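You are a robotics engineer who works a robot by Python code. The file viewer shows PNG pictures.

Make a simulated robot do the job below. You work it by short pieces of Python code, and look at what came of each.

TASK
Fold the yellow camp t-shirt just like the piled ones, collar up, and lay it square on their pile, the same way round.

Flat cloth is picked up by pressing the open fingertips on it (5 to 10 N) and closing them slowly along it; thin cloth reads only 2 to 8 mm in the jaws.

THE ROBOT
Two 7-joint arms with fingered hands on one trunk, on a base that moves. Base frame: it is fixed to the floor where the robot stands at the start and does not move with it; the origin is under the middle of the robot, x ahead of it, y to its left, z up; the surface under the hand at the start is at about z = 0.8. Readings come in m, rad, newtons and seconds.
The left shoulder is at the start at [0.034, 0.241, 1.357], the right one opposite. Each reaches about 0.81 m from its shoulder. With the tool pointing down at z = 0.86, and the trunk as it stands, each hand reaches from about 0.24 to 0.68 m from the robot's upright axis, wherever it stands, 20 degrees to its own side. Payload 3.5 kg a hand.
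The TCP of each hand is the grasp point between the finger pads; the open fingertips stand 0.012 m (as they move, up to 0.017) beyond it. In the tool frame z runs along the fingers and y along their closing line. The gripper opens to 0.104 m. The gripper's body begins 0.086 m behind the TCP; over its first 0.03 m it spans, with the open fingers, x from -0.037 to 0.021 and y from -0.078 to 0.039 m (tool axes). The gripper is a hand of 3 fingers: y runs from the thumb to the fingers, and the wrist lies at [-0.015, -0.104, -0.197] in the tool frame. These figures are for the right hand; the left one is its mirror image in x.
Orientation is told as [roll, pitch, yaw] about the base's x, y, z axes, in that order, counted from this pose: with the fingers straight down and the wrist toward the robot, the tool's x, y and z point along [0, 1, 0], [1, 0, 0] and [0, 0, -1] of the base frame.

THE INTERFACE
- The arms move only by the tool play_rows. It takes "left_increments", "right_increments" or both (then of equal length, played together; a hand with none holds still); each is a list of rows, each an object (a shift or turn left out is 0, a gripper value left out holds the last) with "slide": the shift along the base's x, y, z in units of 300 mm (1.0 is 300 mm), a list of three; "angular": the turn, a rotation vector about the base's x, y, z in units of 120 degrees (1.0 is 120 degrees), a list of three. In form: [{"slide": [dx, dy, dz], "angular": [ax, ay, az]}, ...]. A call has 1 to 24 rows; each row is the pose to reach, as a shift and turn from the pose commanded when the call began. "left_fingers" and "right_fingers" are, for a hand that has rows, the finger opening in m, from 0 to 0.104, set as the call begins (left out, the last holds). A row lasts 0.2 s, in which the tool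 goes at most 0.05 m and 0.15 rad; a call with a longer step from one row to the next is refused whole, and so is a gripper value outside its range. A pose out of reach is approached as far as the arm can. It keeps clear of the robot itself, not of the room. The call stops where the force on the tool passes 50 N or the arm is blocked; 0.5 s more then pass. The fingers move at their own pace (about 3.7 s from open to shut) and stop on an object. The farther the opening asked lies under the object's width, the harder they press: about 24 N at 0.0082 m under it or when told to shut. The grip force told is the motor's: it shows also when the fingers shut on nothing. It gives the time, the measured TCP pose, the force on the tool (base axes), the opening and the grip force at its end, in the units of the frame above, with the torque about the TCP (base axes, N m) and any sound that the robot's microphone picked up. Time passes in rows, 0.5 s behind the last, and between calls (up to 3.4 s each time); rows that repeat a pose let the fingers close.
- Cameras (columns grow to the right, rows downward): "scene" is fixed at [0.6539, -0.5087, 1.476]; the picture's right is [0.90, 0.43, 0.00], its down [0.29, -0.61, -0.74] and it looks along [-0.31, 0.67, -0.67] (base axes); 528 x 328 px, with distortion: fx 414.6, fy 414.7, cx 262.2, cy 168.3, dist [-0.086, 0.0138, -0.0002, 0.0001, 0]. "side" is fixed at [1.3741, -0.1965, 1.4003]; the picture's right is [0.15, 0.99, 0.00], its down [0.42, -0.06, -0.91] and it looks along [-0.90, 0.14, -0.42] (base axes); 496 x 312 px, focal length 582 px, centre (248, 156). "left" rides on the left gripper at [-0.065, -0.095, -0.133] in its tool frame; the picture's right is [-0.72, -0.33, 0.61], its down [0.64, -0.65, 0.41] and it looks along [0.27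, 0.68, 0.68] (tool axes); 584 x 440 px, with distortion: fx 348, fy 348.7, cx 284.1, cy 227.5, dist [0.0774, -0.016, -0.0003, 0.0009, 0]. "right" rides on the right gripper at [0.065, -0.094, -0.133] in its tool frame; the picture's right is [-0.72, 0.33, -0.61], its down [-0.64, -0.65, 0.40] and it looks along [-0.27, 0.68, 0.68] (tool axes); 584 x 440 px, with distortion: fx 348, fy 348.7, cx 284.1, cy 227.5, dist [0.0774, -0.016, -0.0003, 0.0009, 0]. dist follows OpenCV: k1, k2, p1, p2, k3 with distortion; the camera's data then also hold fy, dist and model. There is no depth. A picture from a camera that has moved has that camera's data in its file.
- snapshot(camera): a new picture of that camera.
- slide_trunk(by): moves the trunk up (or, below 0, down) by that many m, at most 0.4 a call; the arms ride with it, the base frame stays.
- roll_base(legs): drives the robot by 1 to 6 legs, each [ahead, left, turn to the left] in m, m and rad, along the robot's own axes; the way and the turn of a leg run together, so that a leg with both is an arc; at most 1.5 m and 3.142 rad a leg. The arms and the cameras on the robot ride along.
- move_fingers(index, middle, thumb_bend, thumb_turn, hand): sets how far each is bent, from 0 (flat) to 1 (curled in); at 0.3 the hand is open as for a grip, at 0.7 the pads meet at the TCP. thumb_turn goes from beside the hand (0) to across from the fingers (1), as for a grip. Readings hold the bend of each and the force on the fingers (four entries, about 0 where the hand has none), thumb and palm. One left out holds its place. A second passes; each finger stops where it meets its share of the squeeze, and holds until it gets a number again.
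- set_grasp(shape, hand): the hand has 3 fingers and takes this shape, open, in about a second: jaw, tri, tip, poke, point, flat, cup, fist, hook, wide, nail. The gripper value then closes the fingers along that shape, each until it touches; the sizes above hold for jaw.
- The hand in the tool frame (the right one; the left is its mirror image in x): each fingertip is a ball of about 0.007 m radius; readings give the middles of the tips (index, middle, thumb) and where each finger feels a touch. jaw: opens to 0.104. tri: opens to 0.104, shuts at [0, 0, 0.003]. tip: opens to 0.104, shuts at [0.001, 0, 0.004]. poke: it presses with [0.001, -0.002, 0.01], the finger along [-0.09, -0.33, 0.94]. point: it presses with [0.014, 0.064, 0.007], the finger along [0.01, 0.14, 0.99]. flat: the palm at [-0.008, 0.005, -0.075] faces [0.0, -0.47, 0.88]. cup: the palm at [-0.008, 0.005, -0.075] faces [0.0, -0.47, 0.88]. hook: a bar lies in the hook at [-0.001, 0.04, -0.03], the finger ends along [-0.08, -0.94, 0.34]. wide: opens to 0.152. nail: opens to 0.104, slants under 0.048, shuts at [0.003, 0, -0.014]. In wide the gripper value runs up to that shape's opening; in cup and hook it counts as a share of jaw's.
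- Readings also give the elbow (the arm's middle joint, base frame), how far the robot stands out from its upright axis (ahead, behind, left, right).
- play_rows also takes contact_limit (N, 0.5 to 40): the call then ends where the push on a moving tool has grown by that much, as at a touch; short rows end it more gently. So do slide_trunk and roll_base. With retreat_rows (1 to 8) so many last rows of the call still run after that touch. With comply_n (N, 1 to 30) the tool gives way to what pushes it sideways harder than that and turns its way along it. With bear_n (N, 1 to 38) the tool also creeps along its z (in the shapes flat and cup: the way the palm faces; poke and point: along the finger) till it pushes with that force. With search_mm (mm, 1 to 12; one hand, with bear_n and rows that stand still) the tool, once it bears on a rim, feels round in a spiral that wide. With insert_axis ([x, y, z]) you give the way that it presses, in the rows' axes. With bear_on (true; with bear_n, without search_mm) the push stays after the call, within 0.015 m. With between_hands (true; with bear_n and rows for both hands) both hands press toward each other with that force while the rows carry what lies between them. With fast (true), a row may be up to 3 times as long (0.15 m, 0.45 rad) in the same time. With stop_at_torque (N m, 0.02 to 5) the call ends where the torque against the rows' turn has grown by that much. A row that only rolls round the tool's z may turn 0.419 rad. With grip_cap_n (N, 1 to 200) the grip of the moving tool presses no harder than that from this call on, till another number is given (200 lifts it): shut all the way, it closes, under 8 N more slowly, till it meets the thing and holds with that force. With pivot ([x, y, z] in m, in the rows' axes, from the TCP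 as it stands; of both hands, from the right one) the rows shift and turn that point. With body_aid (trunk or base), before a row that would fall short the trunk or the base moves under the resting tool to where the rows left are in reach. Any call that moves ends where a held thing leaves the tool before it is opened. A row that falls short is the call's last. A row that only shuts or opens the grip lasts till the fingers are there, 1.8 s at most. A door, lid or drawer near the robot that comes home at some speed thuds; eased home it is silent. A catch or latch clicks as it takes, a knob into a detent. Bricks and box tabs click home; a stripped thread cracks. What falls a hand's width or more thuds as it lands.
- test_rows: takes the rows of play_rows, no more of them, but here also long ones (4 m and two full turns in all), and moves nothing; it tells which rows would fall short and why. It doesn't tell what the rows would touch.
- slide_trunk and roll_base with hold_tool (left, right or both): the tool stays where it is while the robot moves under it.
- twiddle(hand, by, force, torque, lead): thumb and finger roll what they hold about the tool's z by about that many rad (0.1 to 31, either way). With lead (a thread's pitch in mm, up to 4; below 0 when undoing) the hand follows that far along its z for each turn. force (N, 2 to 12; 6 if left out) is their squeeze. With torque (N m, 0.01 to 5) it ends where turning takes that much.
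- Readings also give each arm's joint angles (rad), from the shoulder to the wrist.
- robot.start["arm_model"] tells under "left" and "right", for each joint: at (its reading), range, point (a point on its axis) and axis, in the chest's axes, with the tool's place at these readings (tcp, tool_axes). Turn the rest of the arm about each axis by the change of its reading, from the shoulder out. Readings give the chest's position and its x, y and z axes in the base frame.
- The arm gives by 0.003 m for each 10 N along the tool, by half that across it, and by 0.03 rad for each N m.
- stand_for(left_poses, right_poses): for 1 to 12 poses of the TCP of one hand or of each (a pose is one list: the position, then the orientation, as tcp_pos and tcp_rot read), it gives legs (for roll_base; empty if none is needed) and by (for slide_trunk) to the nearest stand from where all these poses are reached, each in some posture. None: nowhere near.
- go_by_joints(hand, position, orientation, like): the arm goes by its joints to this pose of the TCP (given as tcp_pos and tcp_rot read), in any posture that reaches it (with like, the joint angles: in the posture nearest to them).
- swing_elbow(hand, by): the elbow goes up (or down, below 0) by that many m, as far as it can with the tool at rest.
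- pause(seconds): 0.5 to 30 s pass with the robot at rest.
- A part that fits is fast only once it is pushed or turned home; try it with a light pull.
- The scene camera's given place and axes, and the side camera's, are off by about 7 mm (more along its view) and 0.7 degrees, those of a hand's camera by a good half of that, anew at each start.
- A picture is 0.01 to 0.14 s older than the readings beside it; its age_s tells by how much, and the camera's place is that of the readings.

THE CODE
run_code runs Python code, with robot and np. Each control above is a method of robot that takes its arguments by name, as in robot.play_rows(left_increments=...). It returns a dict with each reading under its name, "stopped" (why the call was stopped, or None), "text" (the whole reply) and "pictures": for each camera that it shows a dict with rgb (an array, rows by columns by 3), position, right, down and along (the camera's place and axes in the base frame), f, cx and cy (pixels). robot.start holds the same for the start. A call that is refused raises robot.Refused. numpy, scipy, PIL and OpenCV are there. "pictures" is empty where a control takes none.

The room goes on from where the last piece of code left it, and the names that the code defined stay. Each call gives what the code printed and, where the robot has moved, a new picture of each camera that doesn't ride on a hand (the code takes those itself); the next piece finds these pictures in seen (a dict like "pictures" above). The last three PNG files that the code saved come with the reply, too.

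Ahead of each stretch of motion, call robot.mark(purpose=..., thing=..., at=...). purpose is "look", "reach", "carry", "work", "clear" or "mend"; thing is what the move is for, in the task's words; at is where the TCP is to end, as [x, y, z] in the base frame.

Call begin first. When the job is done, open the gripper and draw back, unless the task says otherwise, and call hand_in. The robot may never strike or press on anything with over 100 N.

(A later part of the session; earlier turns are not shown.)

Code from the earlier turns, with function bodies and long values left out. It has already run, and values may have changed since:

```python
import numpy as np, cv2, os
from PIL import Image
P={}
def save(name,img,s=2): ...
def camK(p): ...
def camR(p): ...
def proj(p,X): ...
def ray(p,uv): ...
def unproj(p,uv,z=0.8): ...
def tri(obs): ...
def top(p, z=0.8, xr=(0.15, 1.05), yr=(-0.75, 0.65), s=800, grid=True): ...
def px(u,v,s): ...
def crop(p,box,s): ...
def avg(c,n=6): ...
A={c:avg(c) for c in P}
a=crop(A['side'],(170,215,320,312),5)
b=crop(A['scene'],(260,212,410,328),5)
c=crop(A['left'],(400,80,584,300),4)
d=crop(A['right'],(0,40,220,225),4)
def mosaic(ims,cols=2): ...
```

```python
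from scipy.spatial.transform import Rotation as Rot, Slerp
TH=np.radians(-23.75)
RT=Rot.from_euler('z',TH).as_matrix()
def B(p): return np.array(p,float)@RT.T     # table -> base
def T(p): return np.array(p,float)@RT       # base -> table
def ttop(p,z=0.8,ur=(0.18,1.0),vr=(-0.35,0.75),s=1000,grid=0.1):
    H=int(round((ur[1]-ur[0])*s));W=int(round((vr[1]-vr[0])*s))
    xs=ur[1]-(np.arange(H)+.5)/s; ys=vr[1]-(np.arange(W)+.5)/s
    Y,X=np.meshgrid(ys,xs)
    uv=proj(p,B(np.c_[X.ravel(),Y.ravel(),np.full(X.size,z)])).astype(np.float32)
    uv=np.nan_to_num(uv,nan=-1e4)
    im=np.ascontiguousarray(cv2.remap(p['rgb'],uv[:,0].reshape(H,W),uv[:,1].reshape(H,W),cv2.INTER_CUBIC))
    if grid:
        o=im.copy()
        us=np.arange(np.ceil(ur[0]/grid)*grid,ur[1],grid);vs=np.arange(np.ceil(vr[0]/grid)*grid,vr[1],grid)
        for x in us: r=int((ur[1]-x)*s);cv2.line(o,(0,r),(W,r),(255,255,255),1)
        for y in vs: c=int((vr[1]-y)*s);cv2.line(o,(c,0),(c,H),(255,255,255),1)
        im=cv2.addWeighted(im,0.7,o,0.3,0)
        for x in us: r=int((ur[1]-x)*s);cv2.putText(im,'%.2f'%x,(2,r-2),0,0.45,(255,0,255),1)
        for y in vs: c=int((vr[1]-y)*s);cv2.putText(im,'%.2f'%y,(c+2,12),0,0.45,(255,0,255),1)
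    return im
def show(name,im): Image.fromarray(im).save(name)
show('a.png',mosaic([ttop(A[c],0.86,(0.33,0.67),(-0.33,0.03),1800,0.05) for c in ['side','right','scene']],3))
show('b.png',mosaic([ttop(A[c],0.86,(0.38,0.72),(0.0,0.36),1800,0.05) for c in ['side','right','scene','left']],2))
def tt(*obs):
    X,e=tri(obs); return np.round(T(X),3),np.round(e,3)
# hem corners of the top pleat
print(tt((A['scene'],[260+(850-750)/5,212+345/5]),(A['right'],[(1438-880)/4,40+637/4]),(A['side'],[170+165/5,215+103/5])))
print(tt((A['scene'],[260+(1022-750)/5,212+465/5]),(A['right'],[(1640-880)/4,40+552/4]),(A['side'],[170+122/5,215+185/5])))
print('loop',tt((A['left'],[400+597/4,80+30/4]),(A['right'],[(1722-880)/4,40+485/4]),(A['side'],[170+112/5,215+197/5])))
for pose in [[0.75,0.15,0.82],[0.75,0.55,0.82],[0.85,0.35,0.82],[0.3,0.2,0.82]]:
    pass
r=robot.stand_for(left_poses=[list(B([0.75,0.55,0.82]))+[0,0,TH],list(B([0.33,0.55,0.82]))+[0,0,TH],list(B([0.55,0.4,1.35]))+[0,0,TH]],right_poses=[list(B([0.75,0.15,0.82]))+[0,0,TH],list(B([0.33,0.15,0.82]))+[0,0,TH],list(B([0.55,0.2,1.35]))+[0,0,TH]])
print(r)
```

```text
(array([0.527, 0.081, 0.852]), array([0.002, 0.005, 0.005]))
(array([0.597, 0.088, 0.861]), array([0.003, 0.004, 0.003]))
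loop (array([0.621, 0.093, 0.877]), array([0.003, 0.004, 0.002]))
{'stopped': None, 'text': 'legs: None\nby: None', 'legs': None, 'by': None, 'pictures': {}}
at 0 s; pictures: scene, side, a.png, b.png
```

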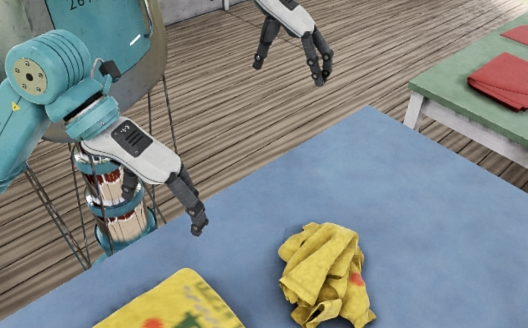

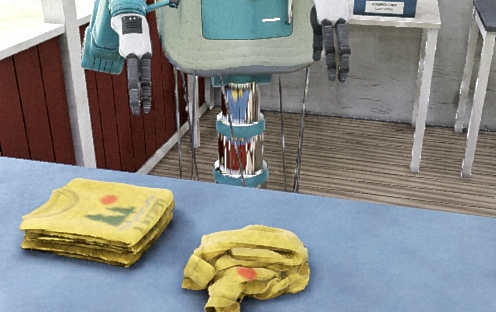

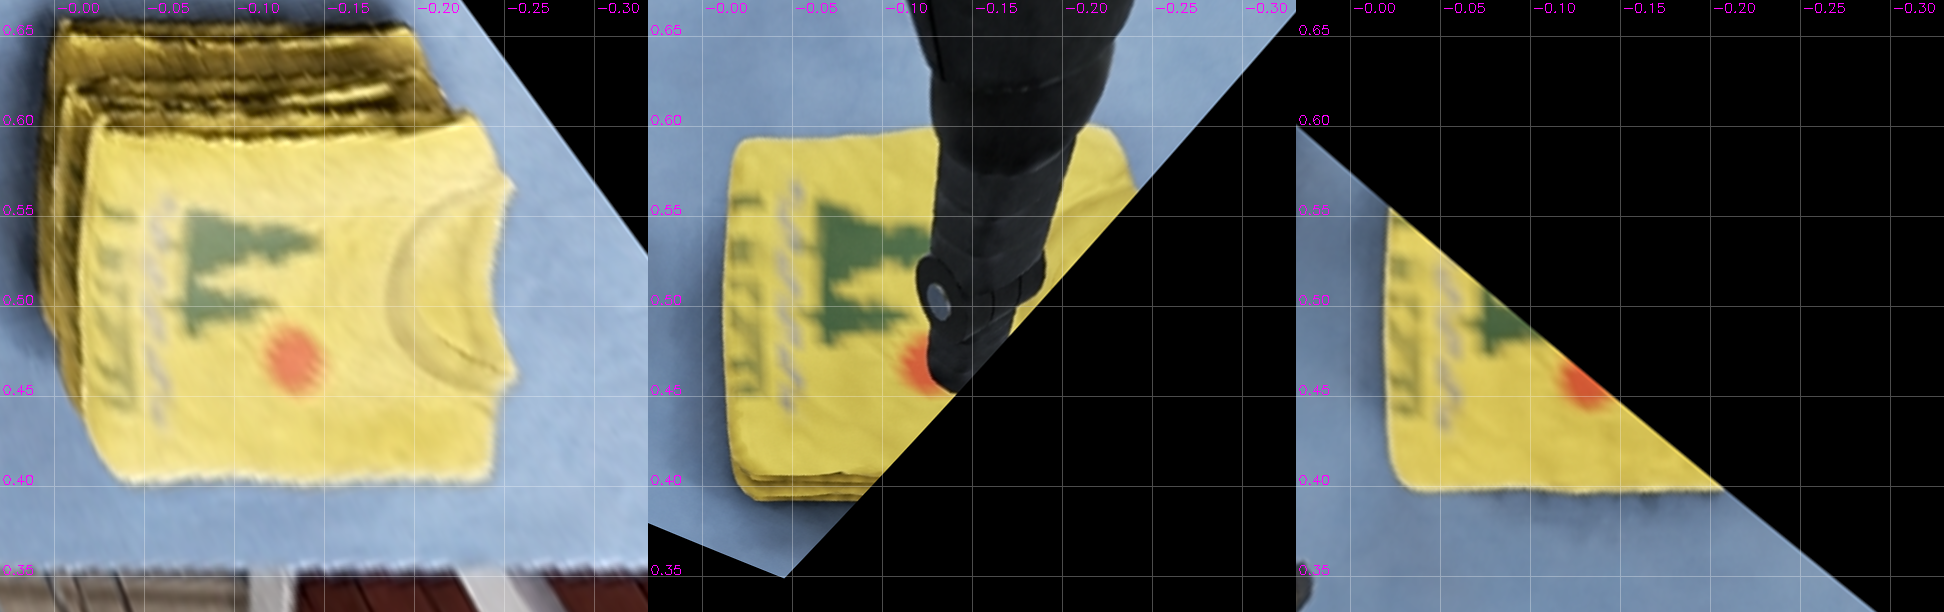

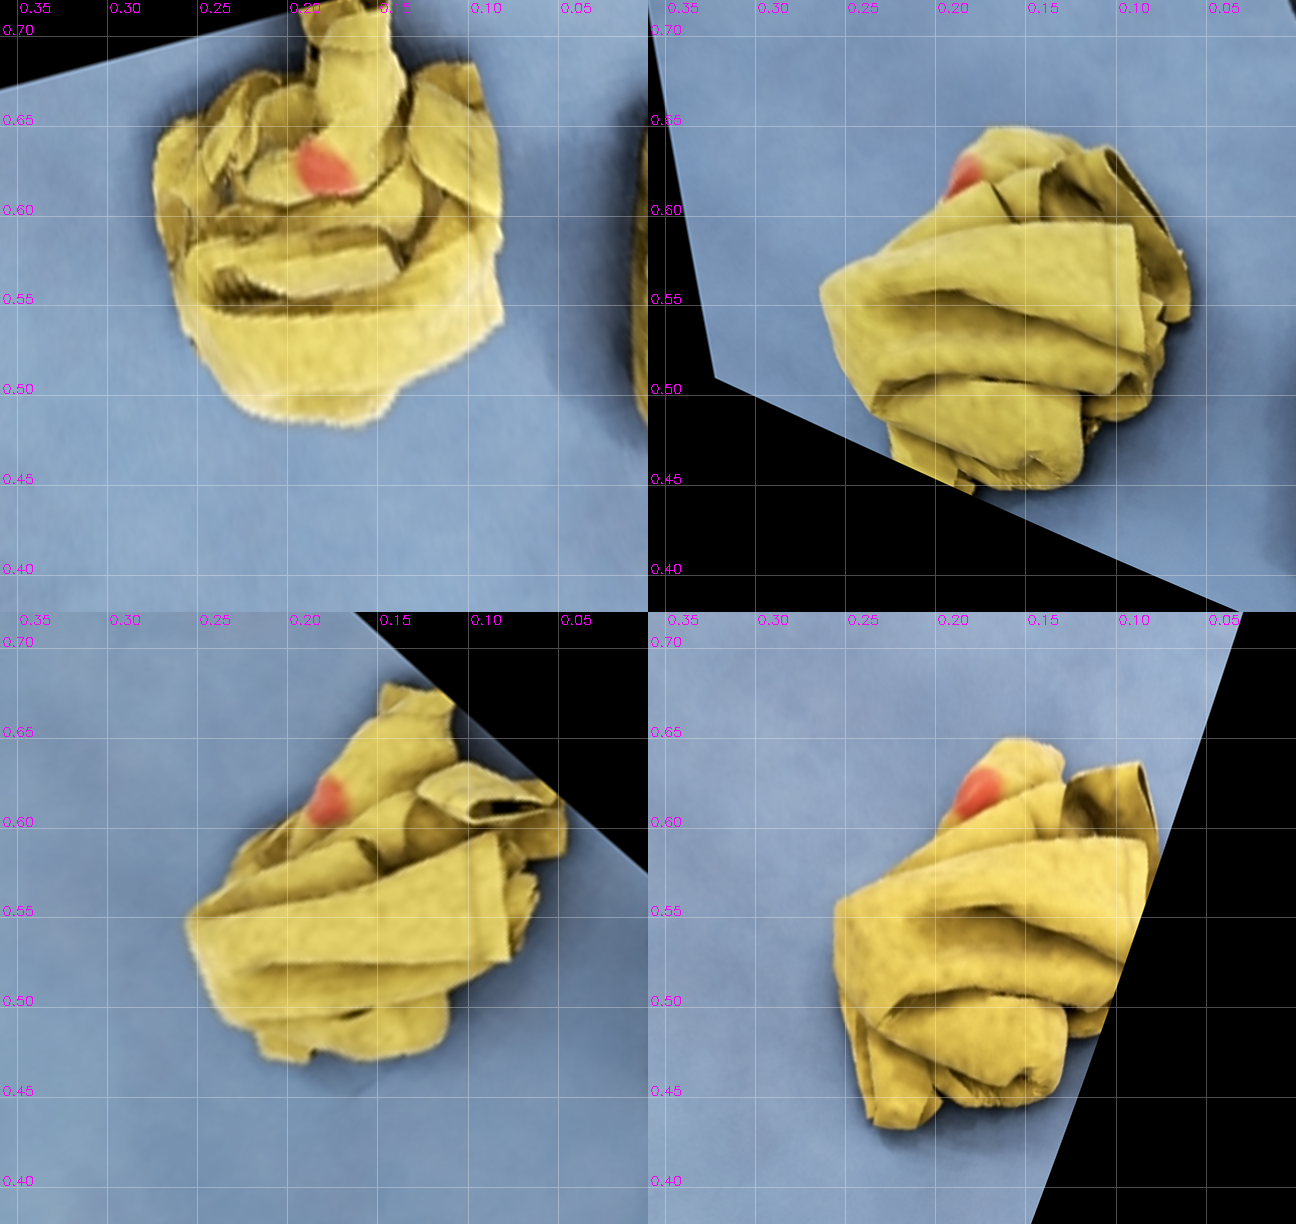

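```python
from scipy.optimize import least_squares
R0=np.array([[0,1,0],[1,0,0],[0,0,-1.]]).T
S=dict(robot.start)
def upd(r):
    for k,v in r.items():
        if k not in('pictures',): S[k]=v
    return r
def ori(yaw=0,pitch=0,roll=0):
    # degrees, table frame; pitch<0: fingers swing forward
    return Rot.from_euler('xyz',[roll,pitch,yaw],degrees=True)
RTr=Rot.from_euler('z',TH)
def pos(h): return T(S[h+'_tcp_pos'])
def rot(h): return RTr.inv()*Rot.from_euler('xyz',S[h+'_tcp_rot'])
def toolR(o): return o.as_matrix()@R0
def status():
    for h in['left','right']:
        print(h,'pos',np.round(pos(h),3),'rpy',np.round(rot(h).as_euler('xyz',degrees=True),0),'F',np.round(T(S[h+'_wrist_force']),1),'gap',S[h+'_finger_gap'],'grip',S[h+'_gripper_force'],'q',np.round(S[h+'_joint angles'],2),'elb',np.round(T(S[h+'_elbow']),2))
    b=S['robot x, y, heading'];print('t',S['t'],'base',np.round(T([b[0],b[1],0])[:2],3),round(np.degrees(b[2]-TH),1),'chest',np.round(T(S['chest position']),3),'stopped',S['stopped'])
AM=robot.start['arm_model']
def fk(h,q):
    m=AM[h];R=np.eye(3);t=np.zeros(3);pts=[]
    for i in range(7):
        a=np.array(m['axis'][i]);a/=np.linalg.norm(a);p=np.array(m['point'][i])
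        pts.append(R@p+t)
        Ri=Rot.from_rotvec(a*(q[i]-m['at'][i])).as_matrix()
        t=R@(p-Ri@p)+t;R=R@Ri
    return R@np.array(m['tcp'])+t,R@np.array(m['tool_axes']).T,pts
def chest(base=None,z=None,bow=None):
    if base is None:
        return T(S['chest position']),RT.T@np.array(S['chest axes']).T
    Rz=Rot.from_euler('z',base[2],degrees=True).as_matrix()
    return np.array([base[0],base[1],z])+Rz@[0.0138,0,0],Rz@Rot.from_euler('y',bow if bow else 2.2,degrees=True).as_matrix()
def ik(h,p,o,ch=None,q0=None,tries=1):
    cp,cR=ch or chest()
    pl=cR.T@(np.array(p)-cp);Rl=cR.T@toolR(o)
    lo,hi=np.array(AM[h]['range']).T
    q0=np.array(q0 if q0 is not None else [0.6,0.5,-0.5,1.6,0.2,-1.0,0.4])
    best=None
    for k in range(tries):
        qs=np.clip(q0 if k==0 else np.random.uniform(lo,hi),lo+.03,hi-.03)
        def f(q):
            a,b,_=fk(h,q);return np.r_[a-pl,0.3*Rot.from_matrix(b@Rl.T).as_rotvec(),0.002*(q-qs)]
        s=least_squares(f,qs,bounds=(lo+.02,hi-.02),max_nfev=60)
        e=np.linalg.norm(s.fun[:6])
        if best is None or e<best[0]: best=(e,s.x)
        if e<0.002:break
    return best
status()
for z in [1.357,1.25]:
    ch=chest((0.03,0.32,0),z)
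    print('chest z',z)
    for o,zz in [(ori(),0.81),(ori(0,-25),0.81),(ori(60),0.81),(ori(90),0.81),(ori(-60),0.81),(ori(0,-30),1.3),(ori(0,-60),1.45)]:
        print(np.round(o.as_euler('xyz',degrees=True)),zz,[ (u,round(ik('right',[u,0.15,zz],o,ch,tries=2)[0],3)) for u in [0.3,0.4,0.5,0.6,0.7,0.75,0.8]])
```

```text
left pos [0.358 0.254 1.117] rpy [ 0.  0. 24.] F [0. 0. 0.] gap 0.1037 grip 0.0 q [ 1.24  0.56 -1.34  2.16  0.68 -1.71  1.43] elb [0.11 0.46 1.27]
right pos [ 0.44  -0.056  1.061] rpy [ 0.  0. 24.] F [0. 0. 0.] gap 0.1037 grip 0.1 q [ 0.11  0.26 -0.12  2.41  0.16 -1.8   0.28] elb [ 0.2  -0.25  1.07]
t 0.0 base [ 0.002 -0.003] 23.8 chest [0.013 0.006 1.358] stopped None
chest z 1.357
[0. 0. 0.] 0.81 [(0.3, np.float64(0.0)), (0.4, np.float64(0.0)), (0.5, np.float64(0.0)), (0.6, np.float64(0.0)), (0.7, np.float64(0.053)), (0.75, np.float64(0.092)), (0.8, np.float64(0.133))]
[  0. -25.   0.] 0.81 [(0.3, np.float64(0.0)), (0.4, np.float64(0.0)), (0.5, np.float64(0.0)), (0.6, np.float64(0.0)), (0.7, np.float64(0.035)), (0.75, np.float64(0.073)), (0.8, np.float64(0.113))]
[ 0.  0. 60.] 0.81 [(0.3, np.float64(0.0)), (0.4, np.float64(0.0)), (0.5, np.float64(0.0)), (0.6, np.float64(0.022)), (0.7, np.float64(0.095)), (0.75, np.float64(0.133)), (0.8, np.float64(0.172))]
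[ 0.  0. 90.] 0.81 [(0.3, np.float64(0.0)), (0.4, np.float64(0.0)), (0.5, np.float64(0.0)), (0.6, np.float64(0.059)), (0.7, np.float64(0.131)), (0.75, np.float64(0.168)), (0.8, np.float64(0.206))]
[  0.   0. -60.] 0.81 [(0.3, np.float64(0.0)), (0.4, np.float64(0.0)), (0.5, np.float64(0.0)), (0.6, np.float64(0.02)), (0.7, np.float64(0.091)), (0.75, np.float64(0.128)), (0.8, np.float64(0.166))]
[  0. -30.   0.] 1.3 [(0.3, np.float64(0.116)), (0.4, np.float64(0.06)), (0.5, np.float64(0.0)), (0.6, np.float64(0.0)), (0.7, np.float64(0.0)), (0.75, np.float64(0.0)), (0.8, np.float64(0.0))]
[  0. -60.   0.] 1.45 [(0.3, np.float64(0.099)), (0.4, np.float64(0.067)), (0.5, np.float64(0.0)), (0.6, np.float64(0.0)), (0.7, np.float64(0.0)), (0.75, np.float64(0.0)), (0.8, np.float64(0.0))]
chest z 1.25
[0. 0. 0.] 0.81 [(0.3, np.float64(0.0)), (0.4, np.float64(0.0)), (0.5, np.float64(0.0)), (0.6, np.float64(0.0)), (0.7, np.float64(0.004)), (0.75, np.float64(0.045)), (0.8, np.float64(0.088))]
[  0. -25.   0.] 0.81 [(0.3, np.float64(0.0)), (0.4, np.float64(0.0)), (0.5, np.float64(0.0)), (0.6, np.float64(0.0)), (0.7, np.float64(0.0)), (0.75, np.float64(0.012)), (0.8, np.float64(0.055))]
[ 0.  0. 60.] 0.81 [(0.3, np.float64(0.0)), (0.4, np.float64(0.0)), (0.5, np.float64(0.0)), (0.6, np.float64(0.0)), (0.7, np.float64(0.052)), (0.75, np.float64(0.092)), (0.8, np.float64(0.132))]
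[ 0.  0. 90.] 0.81 [(0.3, np.float64(0.0)), (0.4, np.float64(0.0)), (0.5, np.float64(0.0)), (0.6, np.float64(0.016)), (0.7, np.float64(0.092)), (0.75, np.float64(0.131)), (0.8, np.float64(0.17))]
[  0.   0. -60.] 0.81 [(0.3, np.float64(0.0)), (0.4, np.float64(0.0)), (0.5, np.float64(0.0)), (0.6, np.float64(0.0)), (0.7, np.float64(0.047)), (0.75, np.float64(0.086)), (0.8, np.float64(0.126))]
[  0. -30.   0.] 1.3 [(0.3, np.float64(0.045)), (0.4, np.float64(0.007)), (0.5, np.float64(0.0)), (0.6, np.float64(0.0)), (0.7, np.float64(0.0)), (0.75, np.float64(0.0)), (0.8, np.float64(0.0))]
[  0. -60.   0.] 1.45 [(0.3, np.float64(0.019)), (0.4, np.float64(0.0)), (0.5, np.float64(0.0)), (0.6, np.float64(0.0)), (0.7, np.float64(0.0)), (0.75, np.float64(0.0)), (0.8, np.float64(0.0))]
at 0 s; pictures: none, as the robot has not moved
```

```python
def drive(u,v,hd=0,**kw):
    b=S['robot x, y, heading'];th=TH+np.radians(hd)-b[2]
    d=B([u,v,0])[:2]-np.array(b[:2]); a=-(b[2]+th/2)
    d=np.array([[np.cos(a),-np.sin(a)],[np.sin(a),np.cos(a)]])@d/np.sinc(th/2/np.pi)
    return upd(robot.roll_base(legs=[[float(d[0]),float(d[1]),float(th)]],**kw))
def mark(purpose,thing,at): robot.mark(purpose=purpose,thing=thing,at=[float(x) for x in B(at)])
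SH='yellow camp t-shirt'
mark('reach',SH,[0.56,0.11,0.86])
r=drive(0.04,0.34,0);print(r['text'][:200]);status()
r=upd(robot.slide_trunk(by=-0.10));status()
print(S['chest axes'],S['stands out'])
def snap(*cs,n=3): return {c:avg(c,n) for c in (cs or ['scene','side','left','right'])}
A1=snap()
show('a.png',mosaic([crop(A1['left'],(0,0,584,440),1.5),crop(A1['right'],(0,0,584,440),1.5)]))
```

```text
t: 2.4
left_tcp_pos: [0.6005, 0.2049, 1.1169]
left_tcp_rot: [0.0, 0.0, -0.417]
left_wrist_force: [0.4, 0.3, -0.1]
left_moment: [-0.06, 0.04, -0.04]
left_finger_gap: 0.1037
left_gripper_force: 0.1
left
left pos [0.467 0.429 1.117] rpy [ 0.  0. -0.] F [ 0.2  0.4 -0.1] gap 0.1037 grip 0.1 q [ 1.24  0.56 -1.34  2.16  0.68 -1.71  1.43] elb [0.33 0.72 1.27]
right pos [0.417 0.113 1.061] rpy [ 0. -0. -0.] F [ 0.1 -0.2  0.1] gap 0.1037 grip 0.1 q [ 0.11  0.26 -0.12  2.41  0.16 -1.8   0.28] elb [0.12 0.03 1.07]
t 2.4 base [0.04  0.343] -0.5 chest [0.051 0.342 1.358] stopped None
left pos [0.467 0.43  1.018] rpy [-0. -0. -0.] F [0.7 0.2 0.3] gap 0.1037 grip 0.0 q [ 0.9   0.4  -0.93  2.23  0.4  -1.96  1.1 ] elb [0.31 0.68 1.07]
right pos [0.417 0.114 0.962] rpy [ 0. -0. -0.] F [ 0.  -0.8  0.6] gap 0.1037 grip 0.0 q [ 0.11  0.29 -0.12  2.48  0.17 -1.81  0.31] elb [0.12 0.02 0.97]
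t 4.2 base [0.04  0.343] -0.5 chest [0.069 0.343 1.259] stopped None
[[0.9105, -0.4039, -0.0887], [0.4055, 0.9141, 0.0], [0.0811, -0.0359, 0.9961]] [0.5, 0.24, 0.41, 0.38]
at 4 s; pictures: scene, side, a.png
```

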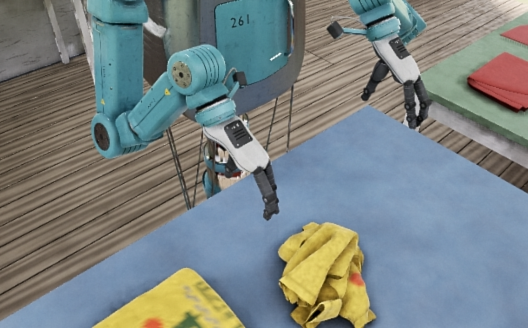

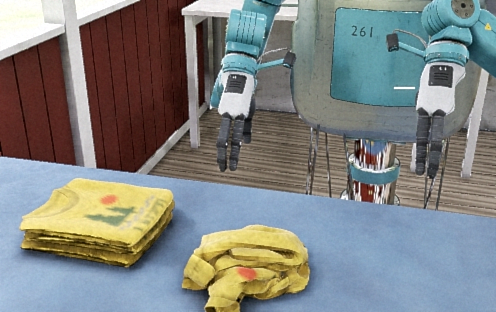

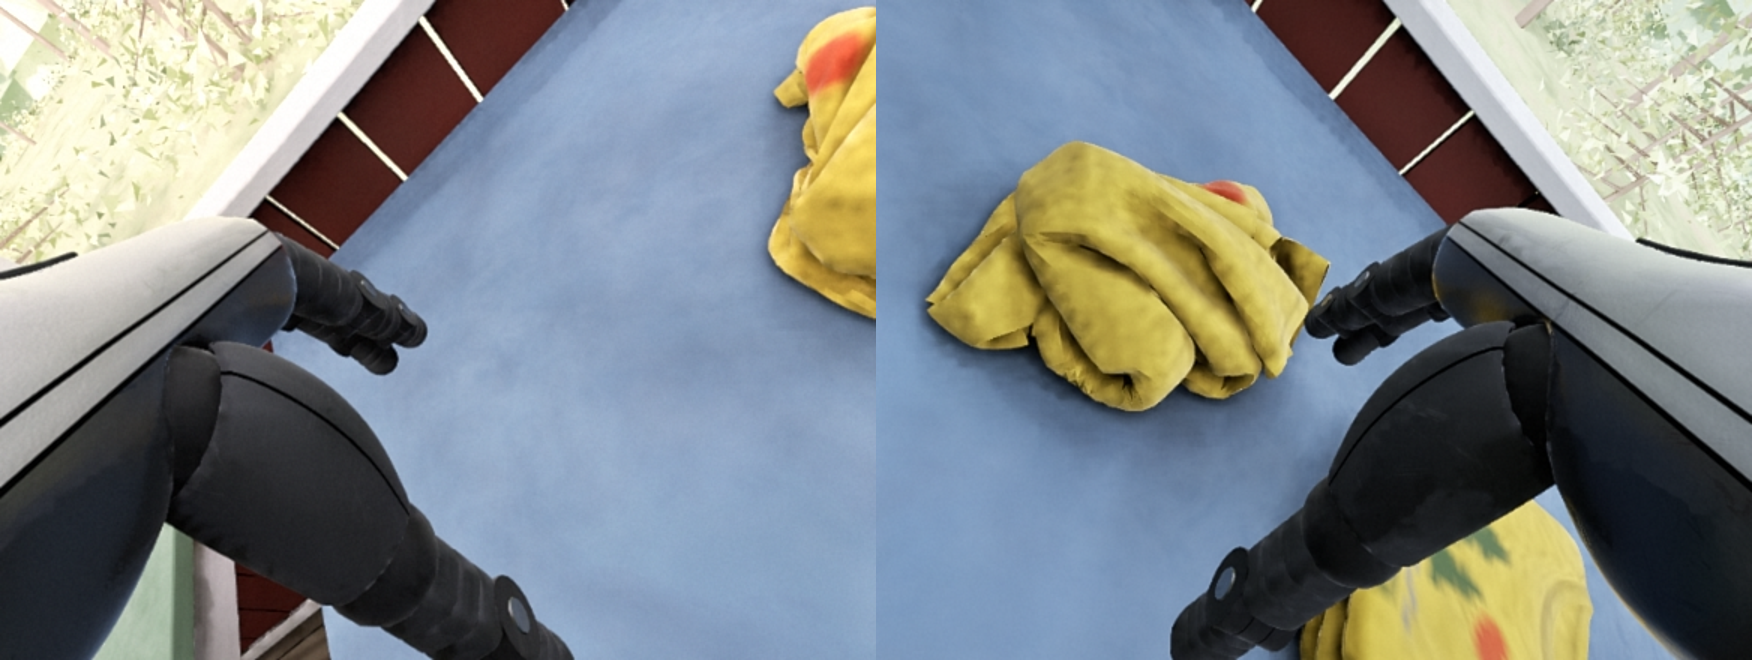

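```python
def plan(h,wps,step=0.04,astep=0.13,n=None):
    ps=[pos(h)]+[np.array(w[0],float) for w in wps]
    os_=[rot(h)]
    for w in wps: os_.append(w[1] if len(w)>1 and w[1] is not None else os_[-1])
    L=[max(np.linalg.norm(ps[i+1]-ps[i])/step,(os_[i+1]*os_[i].inv()).magnitude()/astep,1e-6) for i in range(len(wps))]
    return ps,os_,np.array(L)
def rows_of(h,poses):
    p0=pos(h);o0=rot(h)
    return [{'slide':[float(x) for x in B(p-p0)/0.3],'angular':[float(x) for x in B((o*o0.inv()).as_rotvec())/np.radians(120)]} for p,o in poses]
def sample(ps,os_,L,n):
    c=np.r_[0,np.cumsum(L)];t=np.linspace(0,c[-1],n+1)[1:];t[-1]=c[-1]
    sl=Slerp(c,Rot.concatenate(os_));Pp=np.array(ps)
    return [(np.array([np.interp(x,c,Pp[:,k]) for k in range(3)]),sl(x)) for x in t]
def go(left=None,right=None,lf=None,rf=None,step=0.04,astep=0.13,hold=0,test=False,nmin=1,quiet=False,**kw):
    pl={h:plan(h,w,step,astep) for h,w in(('left',left),('right',right)) if w is not None}
    if len(pl)==2 and len(pl['left'][2])==len(pl['right'][2]):
        L=np.maximum(pl['left'][2],pl['right'][2]);pl={h:(v[0],v[1],L) for h,v in pl.items()}
    n=max(nmin,int(np.ceil(max(v[2].sum() for v in pl.values()))))
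    poses={h:sample(*v,n) for h,v in pl.items()}
    for h in poses: poses[h]+= [poses[h][-1]]*hold
    n+=hold
    if test:
        idx=np.unique(np.linspace(0,n-1,min(n,24)).round().astype(int))
        r=robot.test_rows(**{h+'_increments':rows_of(h,[poses[h][i] for i in idx]) for h in poses});print(r['text']);return r
    nch=int(np.ceil(n/24));sz=int(np.ceil(n/nch))
    for i in range(0,n,sz):
        a={h+'_increments':rows_of(h,poses[h][i:i+sz]) for h in poses}
        if i==0:
            if lf is not None:a['left_fingers']=lf
            if rf is not None:a['right_fingers']=rf
        r=upd(robot.play_rows(**a,**kw))
        if r['stopped']:break
    if not quiet:
        status()
        ex=[l for l in r['text'].split('\n') if not l.startswith(('left_','right_','t:','trunk travel','robot x','stands out','chest '))]
        if ex:print(ex)
    return r
show('b.png',crop(A1['right'],(20,80,320,290),5))
mark('reach',SH,[0.565,0.11,0.85])
go(right=[([0.555,0.105,0.925],ori(0))],rf=0.085)
A2=snap('right')
show('a.png',crop(A2['right'],(0,0,584,440),2.5))
```

```text
left pos [0.467 0.43  1.017] rpy [ 0. -0. -0.] F [ 0.   0.7 -0.1] gap 0.1037 grip 0.0 q [ 0.9   0.4  -0.94  2.23  0.4  -1.96  1.11] elb [0.31 0.68 1.07]
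right pos [0.555 0.105 0.925] rpy [ 0.  0. -0.] F [ 0.6 -0.1  0.3] gap 0.0866 grip 0.1 q [ 0.42  0.25 -0.16  1.89  0.18 -1.54  0.23] elb [0.21 0.03 0.99]
t 5.5 base [0.04  0.343] -0.5 chest [0.069 0.343 1.258] stopped None
["right joints allow a turn about the tool's z of: [2.967, -2.618]"]
at 6 s; pictures: scene, side, b.png, a.png
```

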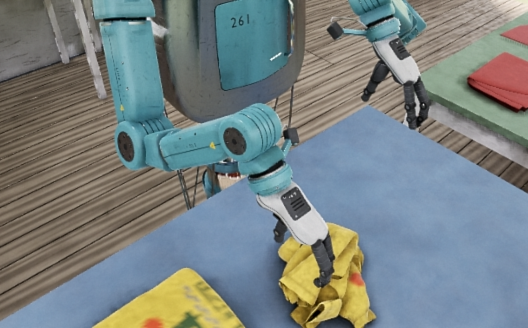

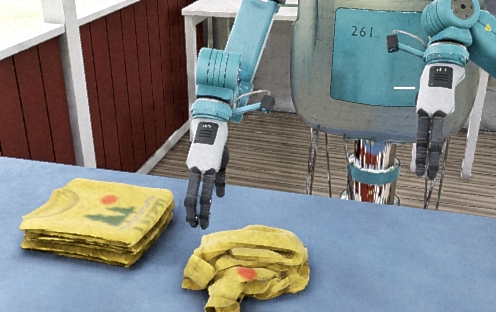

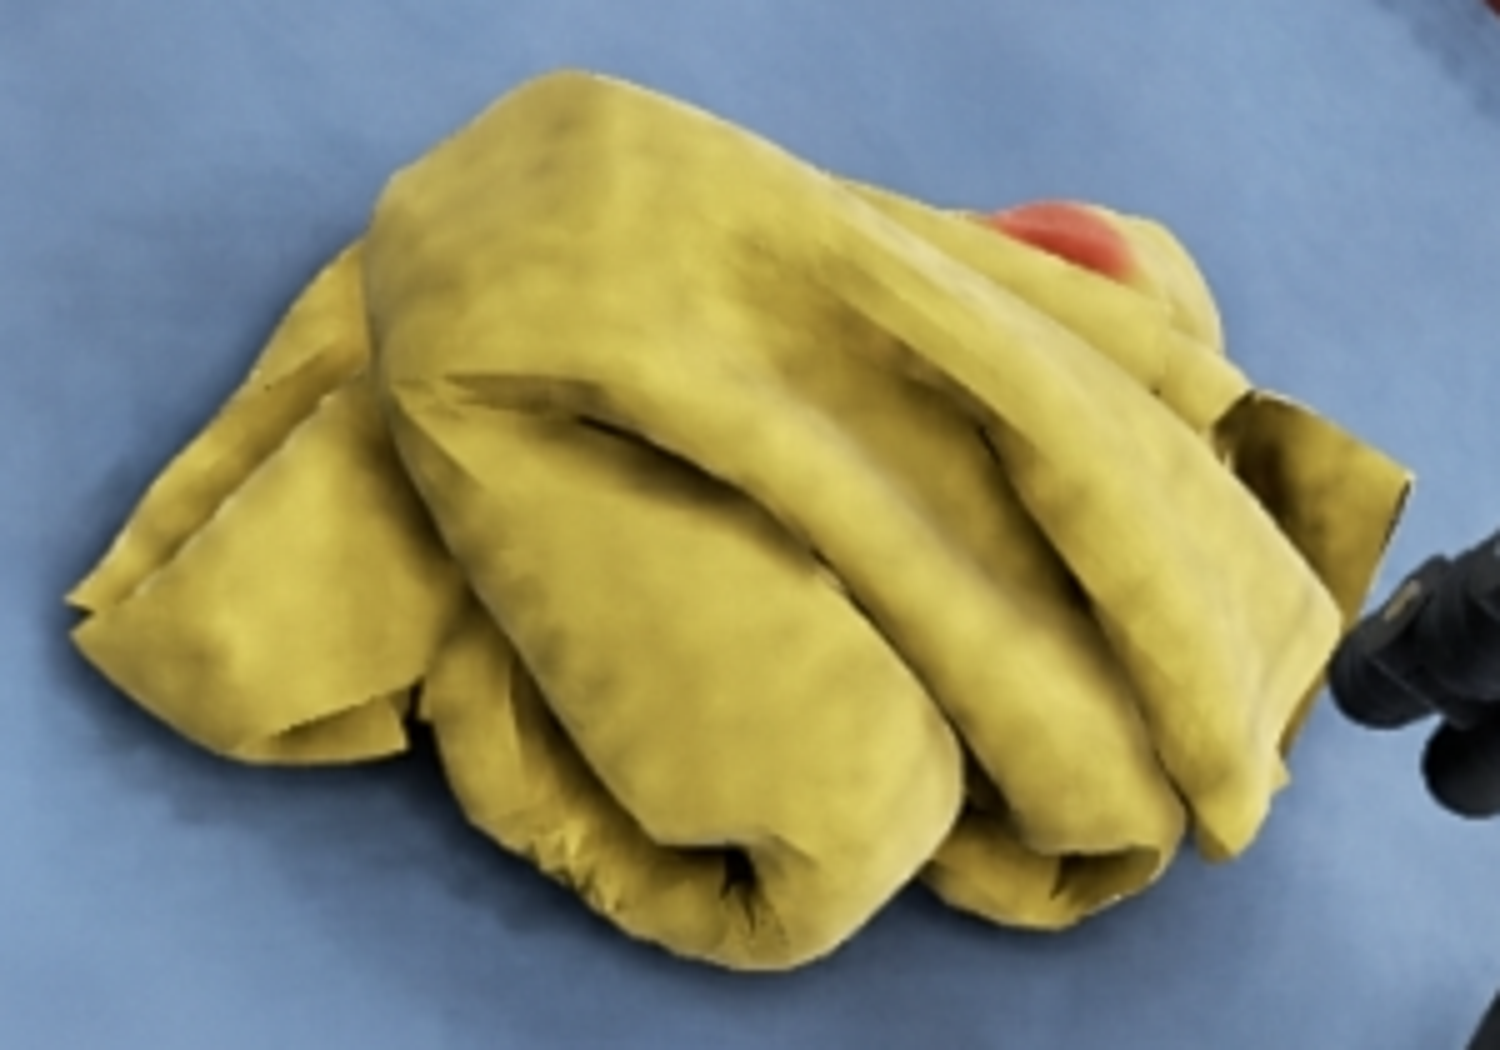

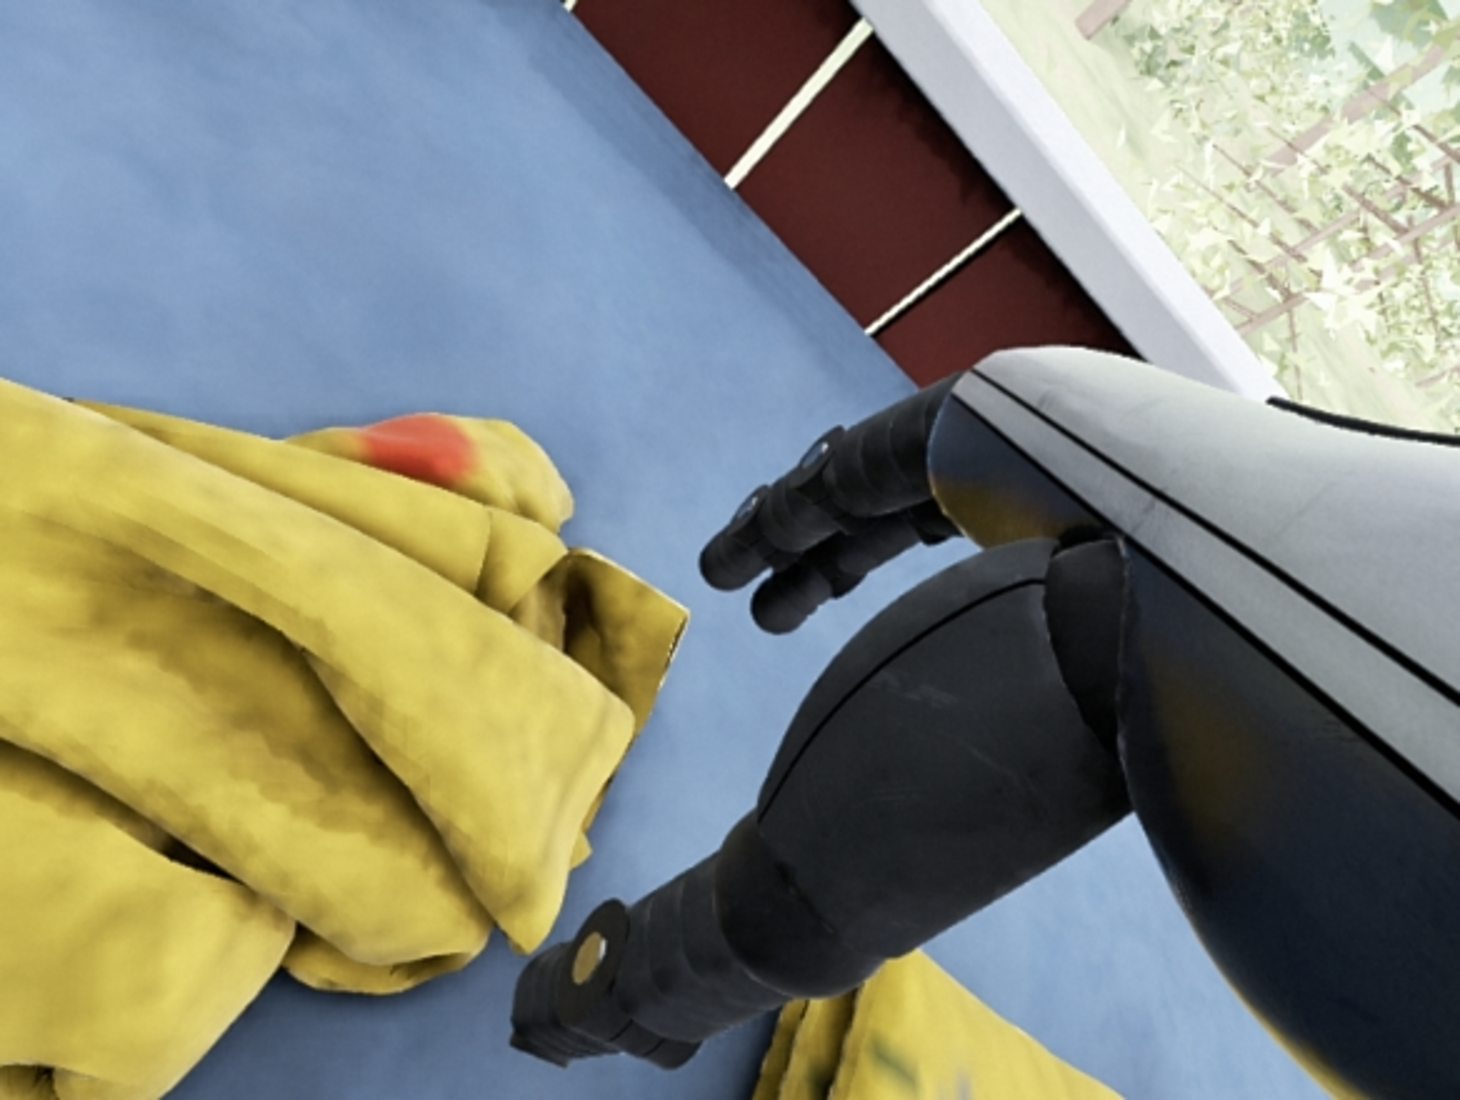

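```python
print(tt((A2['right'],px(634,715,2.5)),(A['right'],[(1640-880)/4,40+552/4]),(A1['right'],[20+1340/5,80+615/5])))
print(tt((A2['right'],px(530,950,2.5)),(A['right'],[(1438-880)/4,40+637/4]),(A1['right'],[20+1220/5,80+860/5])))
go(right=[([0.565,0.107,0.88],None),([0.565,0.107,0.842],None)],step=0.02,contact_limit=8)
r=go(right=[(pos('right'),None)],rf=0.0,hold=3)
print(S['right_finger forces'],S['right_fingertips'])
A3=snap('right')
show('a.png',crop(A3['right'],(0,0,584,440),2))
```

```text
(array([0.599, 0.092, 0.855]), array([0.001, 0.   , 0.001]))
(array([0.531, 0.087, 0.848]), array([0.003, 0.002, 0.001]))
left pos [0.468 0.43  1.017] rpy [ 0. -0. -0.] F [-0.   0.3 -0.2] gap 0.1037 grip 0.0 q [ 0.9   0.4  -0.94  2.22  0.4  -1.96  1.11] elb [0.31 0.68 1.07]
right pos [0.566 0.106 0.842] rpy [ 0.  0. -0.] F [0.1 0.1 0.8] gap 0.0866 grip 0.0 q [ 0.35  0.22 -0.19  1.67  0.14 -1.25  0.22] elb [0.19 0.04 0.98]
t 9.2 base [0.04  0.343] -0.5 chest [0.07  0.343 1.258] stopped None
["right joints allow a turn about the tool's z of: [2.269, -1.92]"]
left pos [0.468 0.43  1.017] rpy [ 0. -0. -0.] F [ 0.1  0.2 -0.6] gap 0.1037 grip 0.0 q [ 0.9   0.4  -0.94  2.22  0.4  -1.96  1.11] elb [0.31 0.68 1.07]
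right pos [0.566 0.107 0.842] rpy [ 0.  0. -0.] F [-0.1  0.1  0.7] gap 0.0 grip 23.8 q [ 0.35  0.22 -0.19  1.67  0.14 -1.25  0.22] elb [0.19 0.04 0.98]
t 13.6 base [0.04  0.343] -0.5 chest [0.07  0.343 1.258] stopped None
["right joints allow a turn about the tool's z of: [2.269, -1.92]"]
[0.0, 0.1, 0.0, 0.1, 0.0, 0.0] [[0.0069, 0.0033, 0.0038], [-0.0128, 0.0008, 0.005], [-0.0007, -0.0138, 0.0039]]
at 14 s; pictures: scene, side, a.png
```

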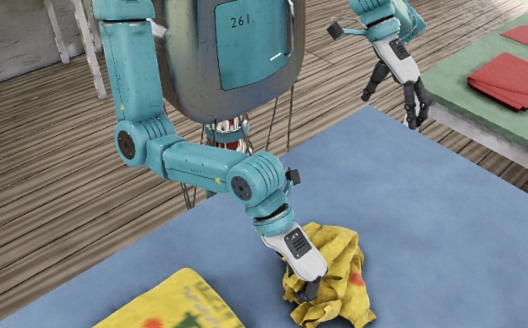

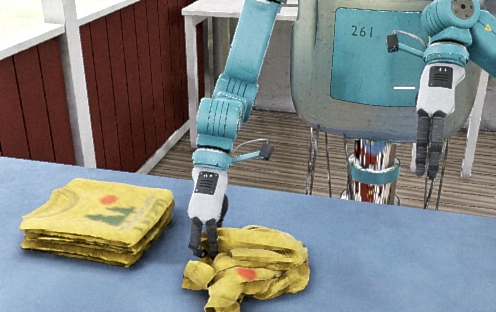

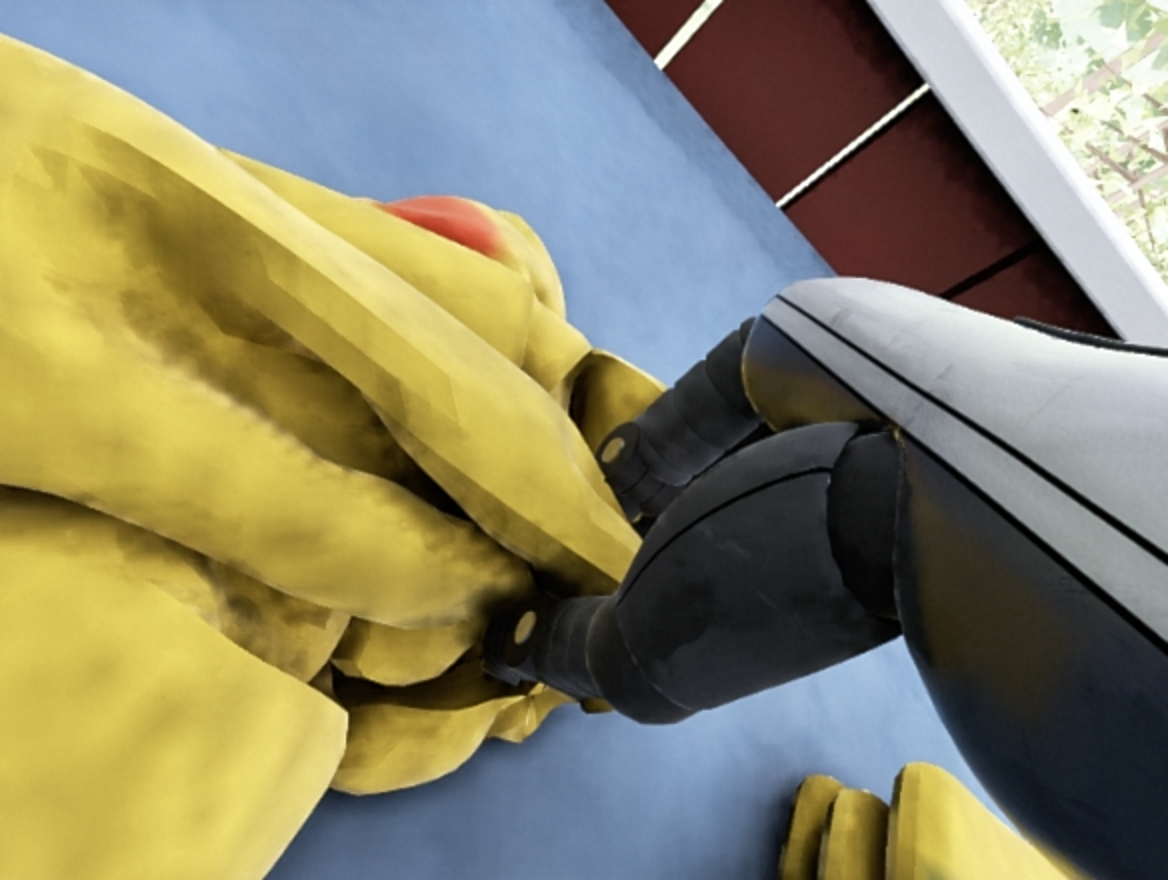

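```python
mark('work',SH,[0.56,0.24,1.12])
go(right=[([0.565,0.12,0.92],ori(0)),([0.56,0.22,1.12],ori(0,-15))],step=0.035)
A3=snap('right','left')
show('a.png',mosaic([crop(A3['left'],(0,0,584,440),1.5),crop(A3['right'],(0,0,584,440),1.5)]))
```

```text
left pos [0.467 0.43  1.017] rpy [ 0. -0. -0.] F [ 0.3  0.6 -0.1] gap 0.1037 grip 0.0 q [ 0.9   0.4  -0.94  2.23  0.4  -1.96  1.11] elb [0.31 0.68 1.07]
right pos [0.56 0.22 1.12] rpy [ -0. -15.   0.] F [ 0.7 -0.3  0.1] gap 0.0 grip 24.1 q [ 0.9   0.22 -0.55  2.11  0.15 -1.9   0.62] elb [0.32 0.05 1.07]
t 16.0 base [0.04  0.343] -0.5 chest [0.07  0.343 1.258] stopped None
["right joints allow a turn about the tool's z of: [0.175, -4.014]"]
at 16 s; pictures: scene, side, a.png
```

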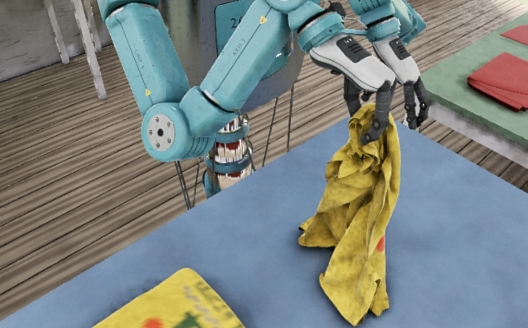

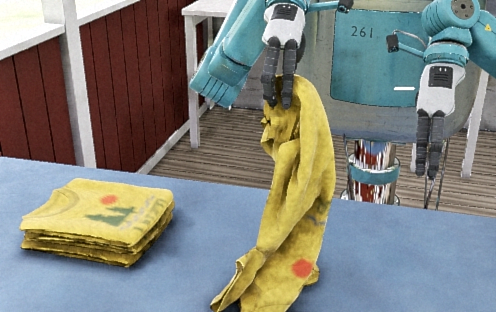

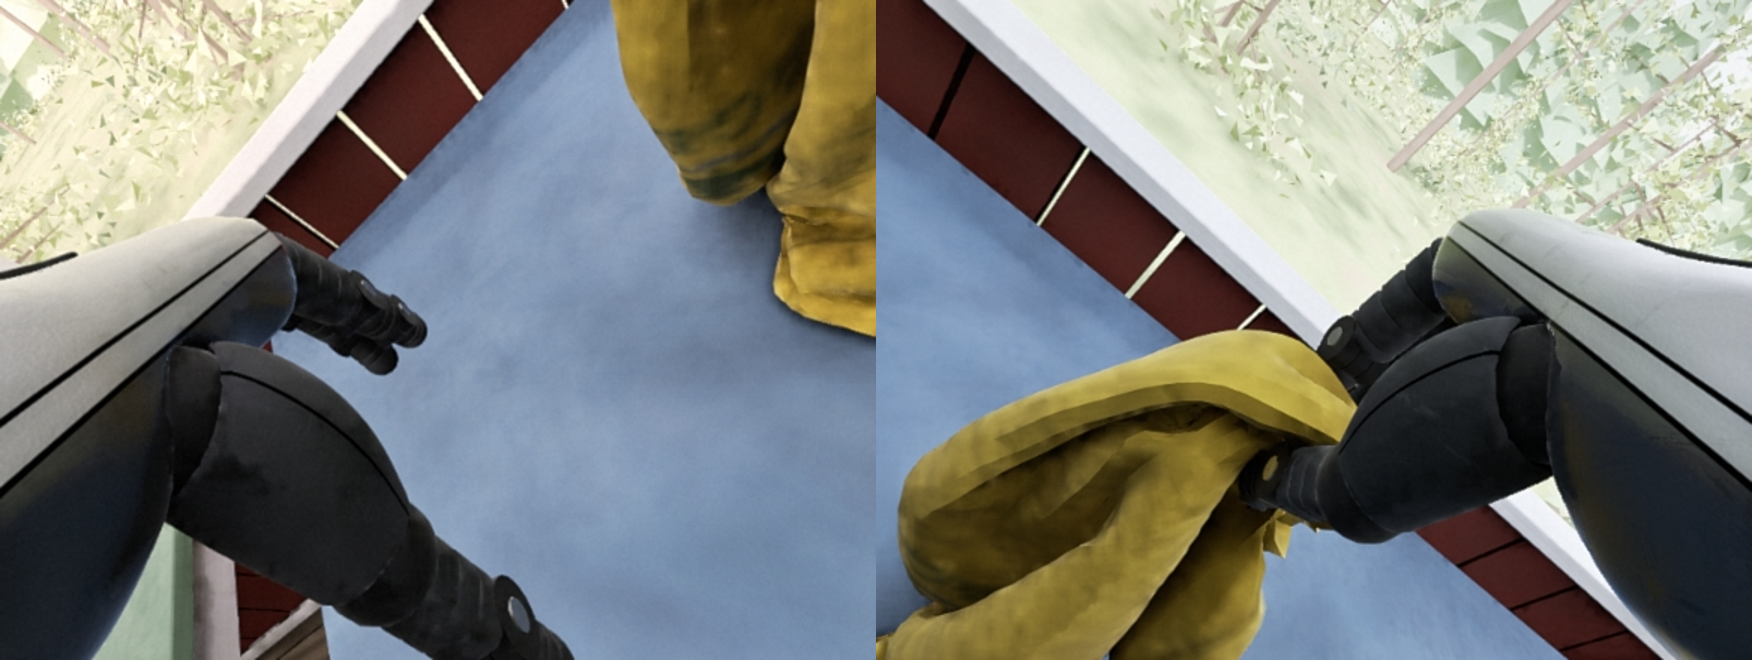

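```python
mark('work',SH,[0.56,0.28,1.36])
go(right=[([0.56,0.28,1.36],ori(0,-40))],left=[([0.42,0.52,1.0],ori(-40,-15))],step=0.035)
A3=snap()
show('a.png',mosaic([crop(A3['left'],(0,0,584,440),1.5),crop(A3['right'],(0,0,584,440),1.5)]))
show('b.png',mosaic([crop(A3['side'],(200,0,420,312),3.5),crop(A3['scene'],(260,0,480,328),3.5)]))
```

```text
left pos [0.42 0.52 1.  ] rpy [  0. -15. -40.] F [ 0.8 -0.5 -0.6] gap 0.1037 grip 0.1 q [ 0.5   1.24 -0.73  2.47  0.74 -0.8   0.53] elb [0.16 0.86 1.16]
right pos [0.561 0.28  1.359] rpy [ -0. -40.  -0.] F [1.7 0.2 0.3] gap 0.0 grip 24.3 q [ 1.62  0.22 -0.83  2.    0.3  -1.94  0.93] elb [0.39 0.05 1.26]
t 18.2 base [0.04  0.343] -0.5 chest [0.07  0.343 1.259] stopped None
["left joints allow a turn about the tool's z of: [4.014, 0.0]", "right joints allow a turn about the tool's z of: [0.175, -3.84]"]
at 18 s; pictures: scene, side, a.png, b.png
```

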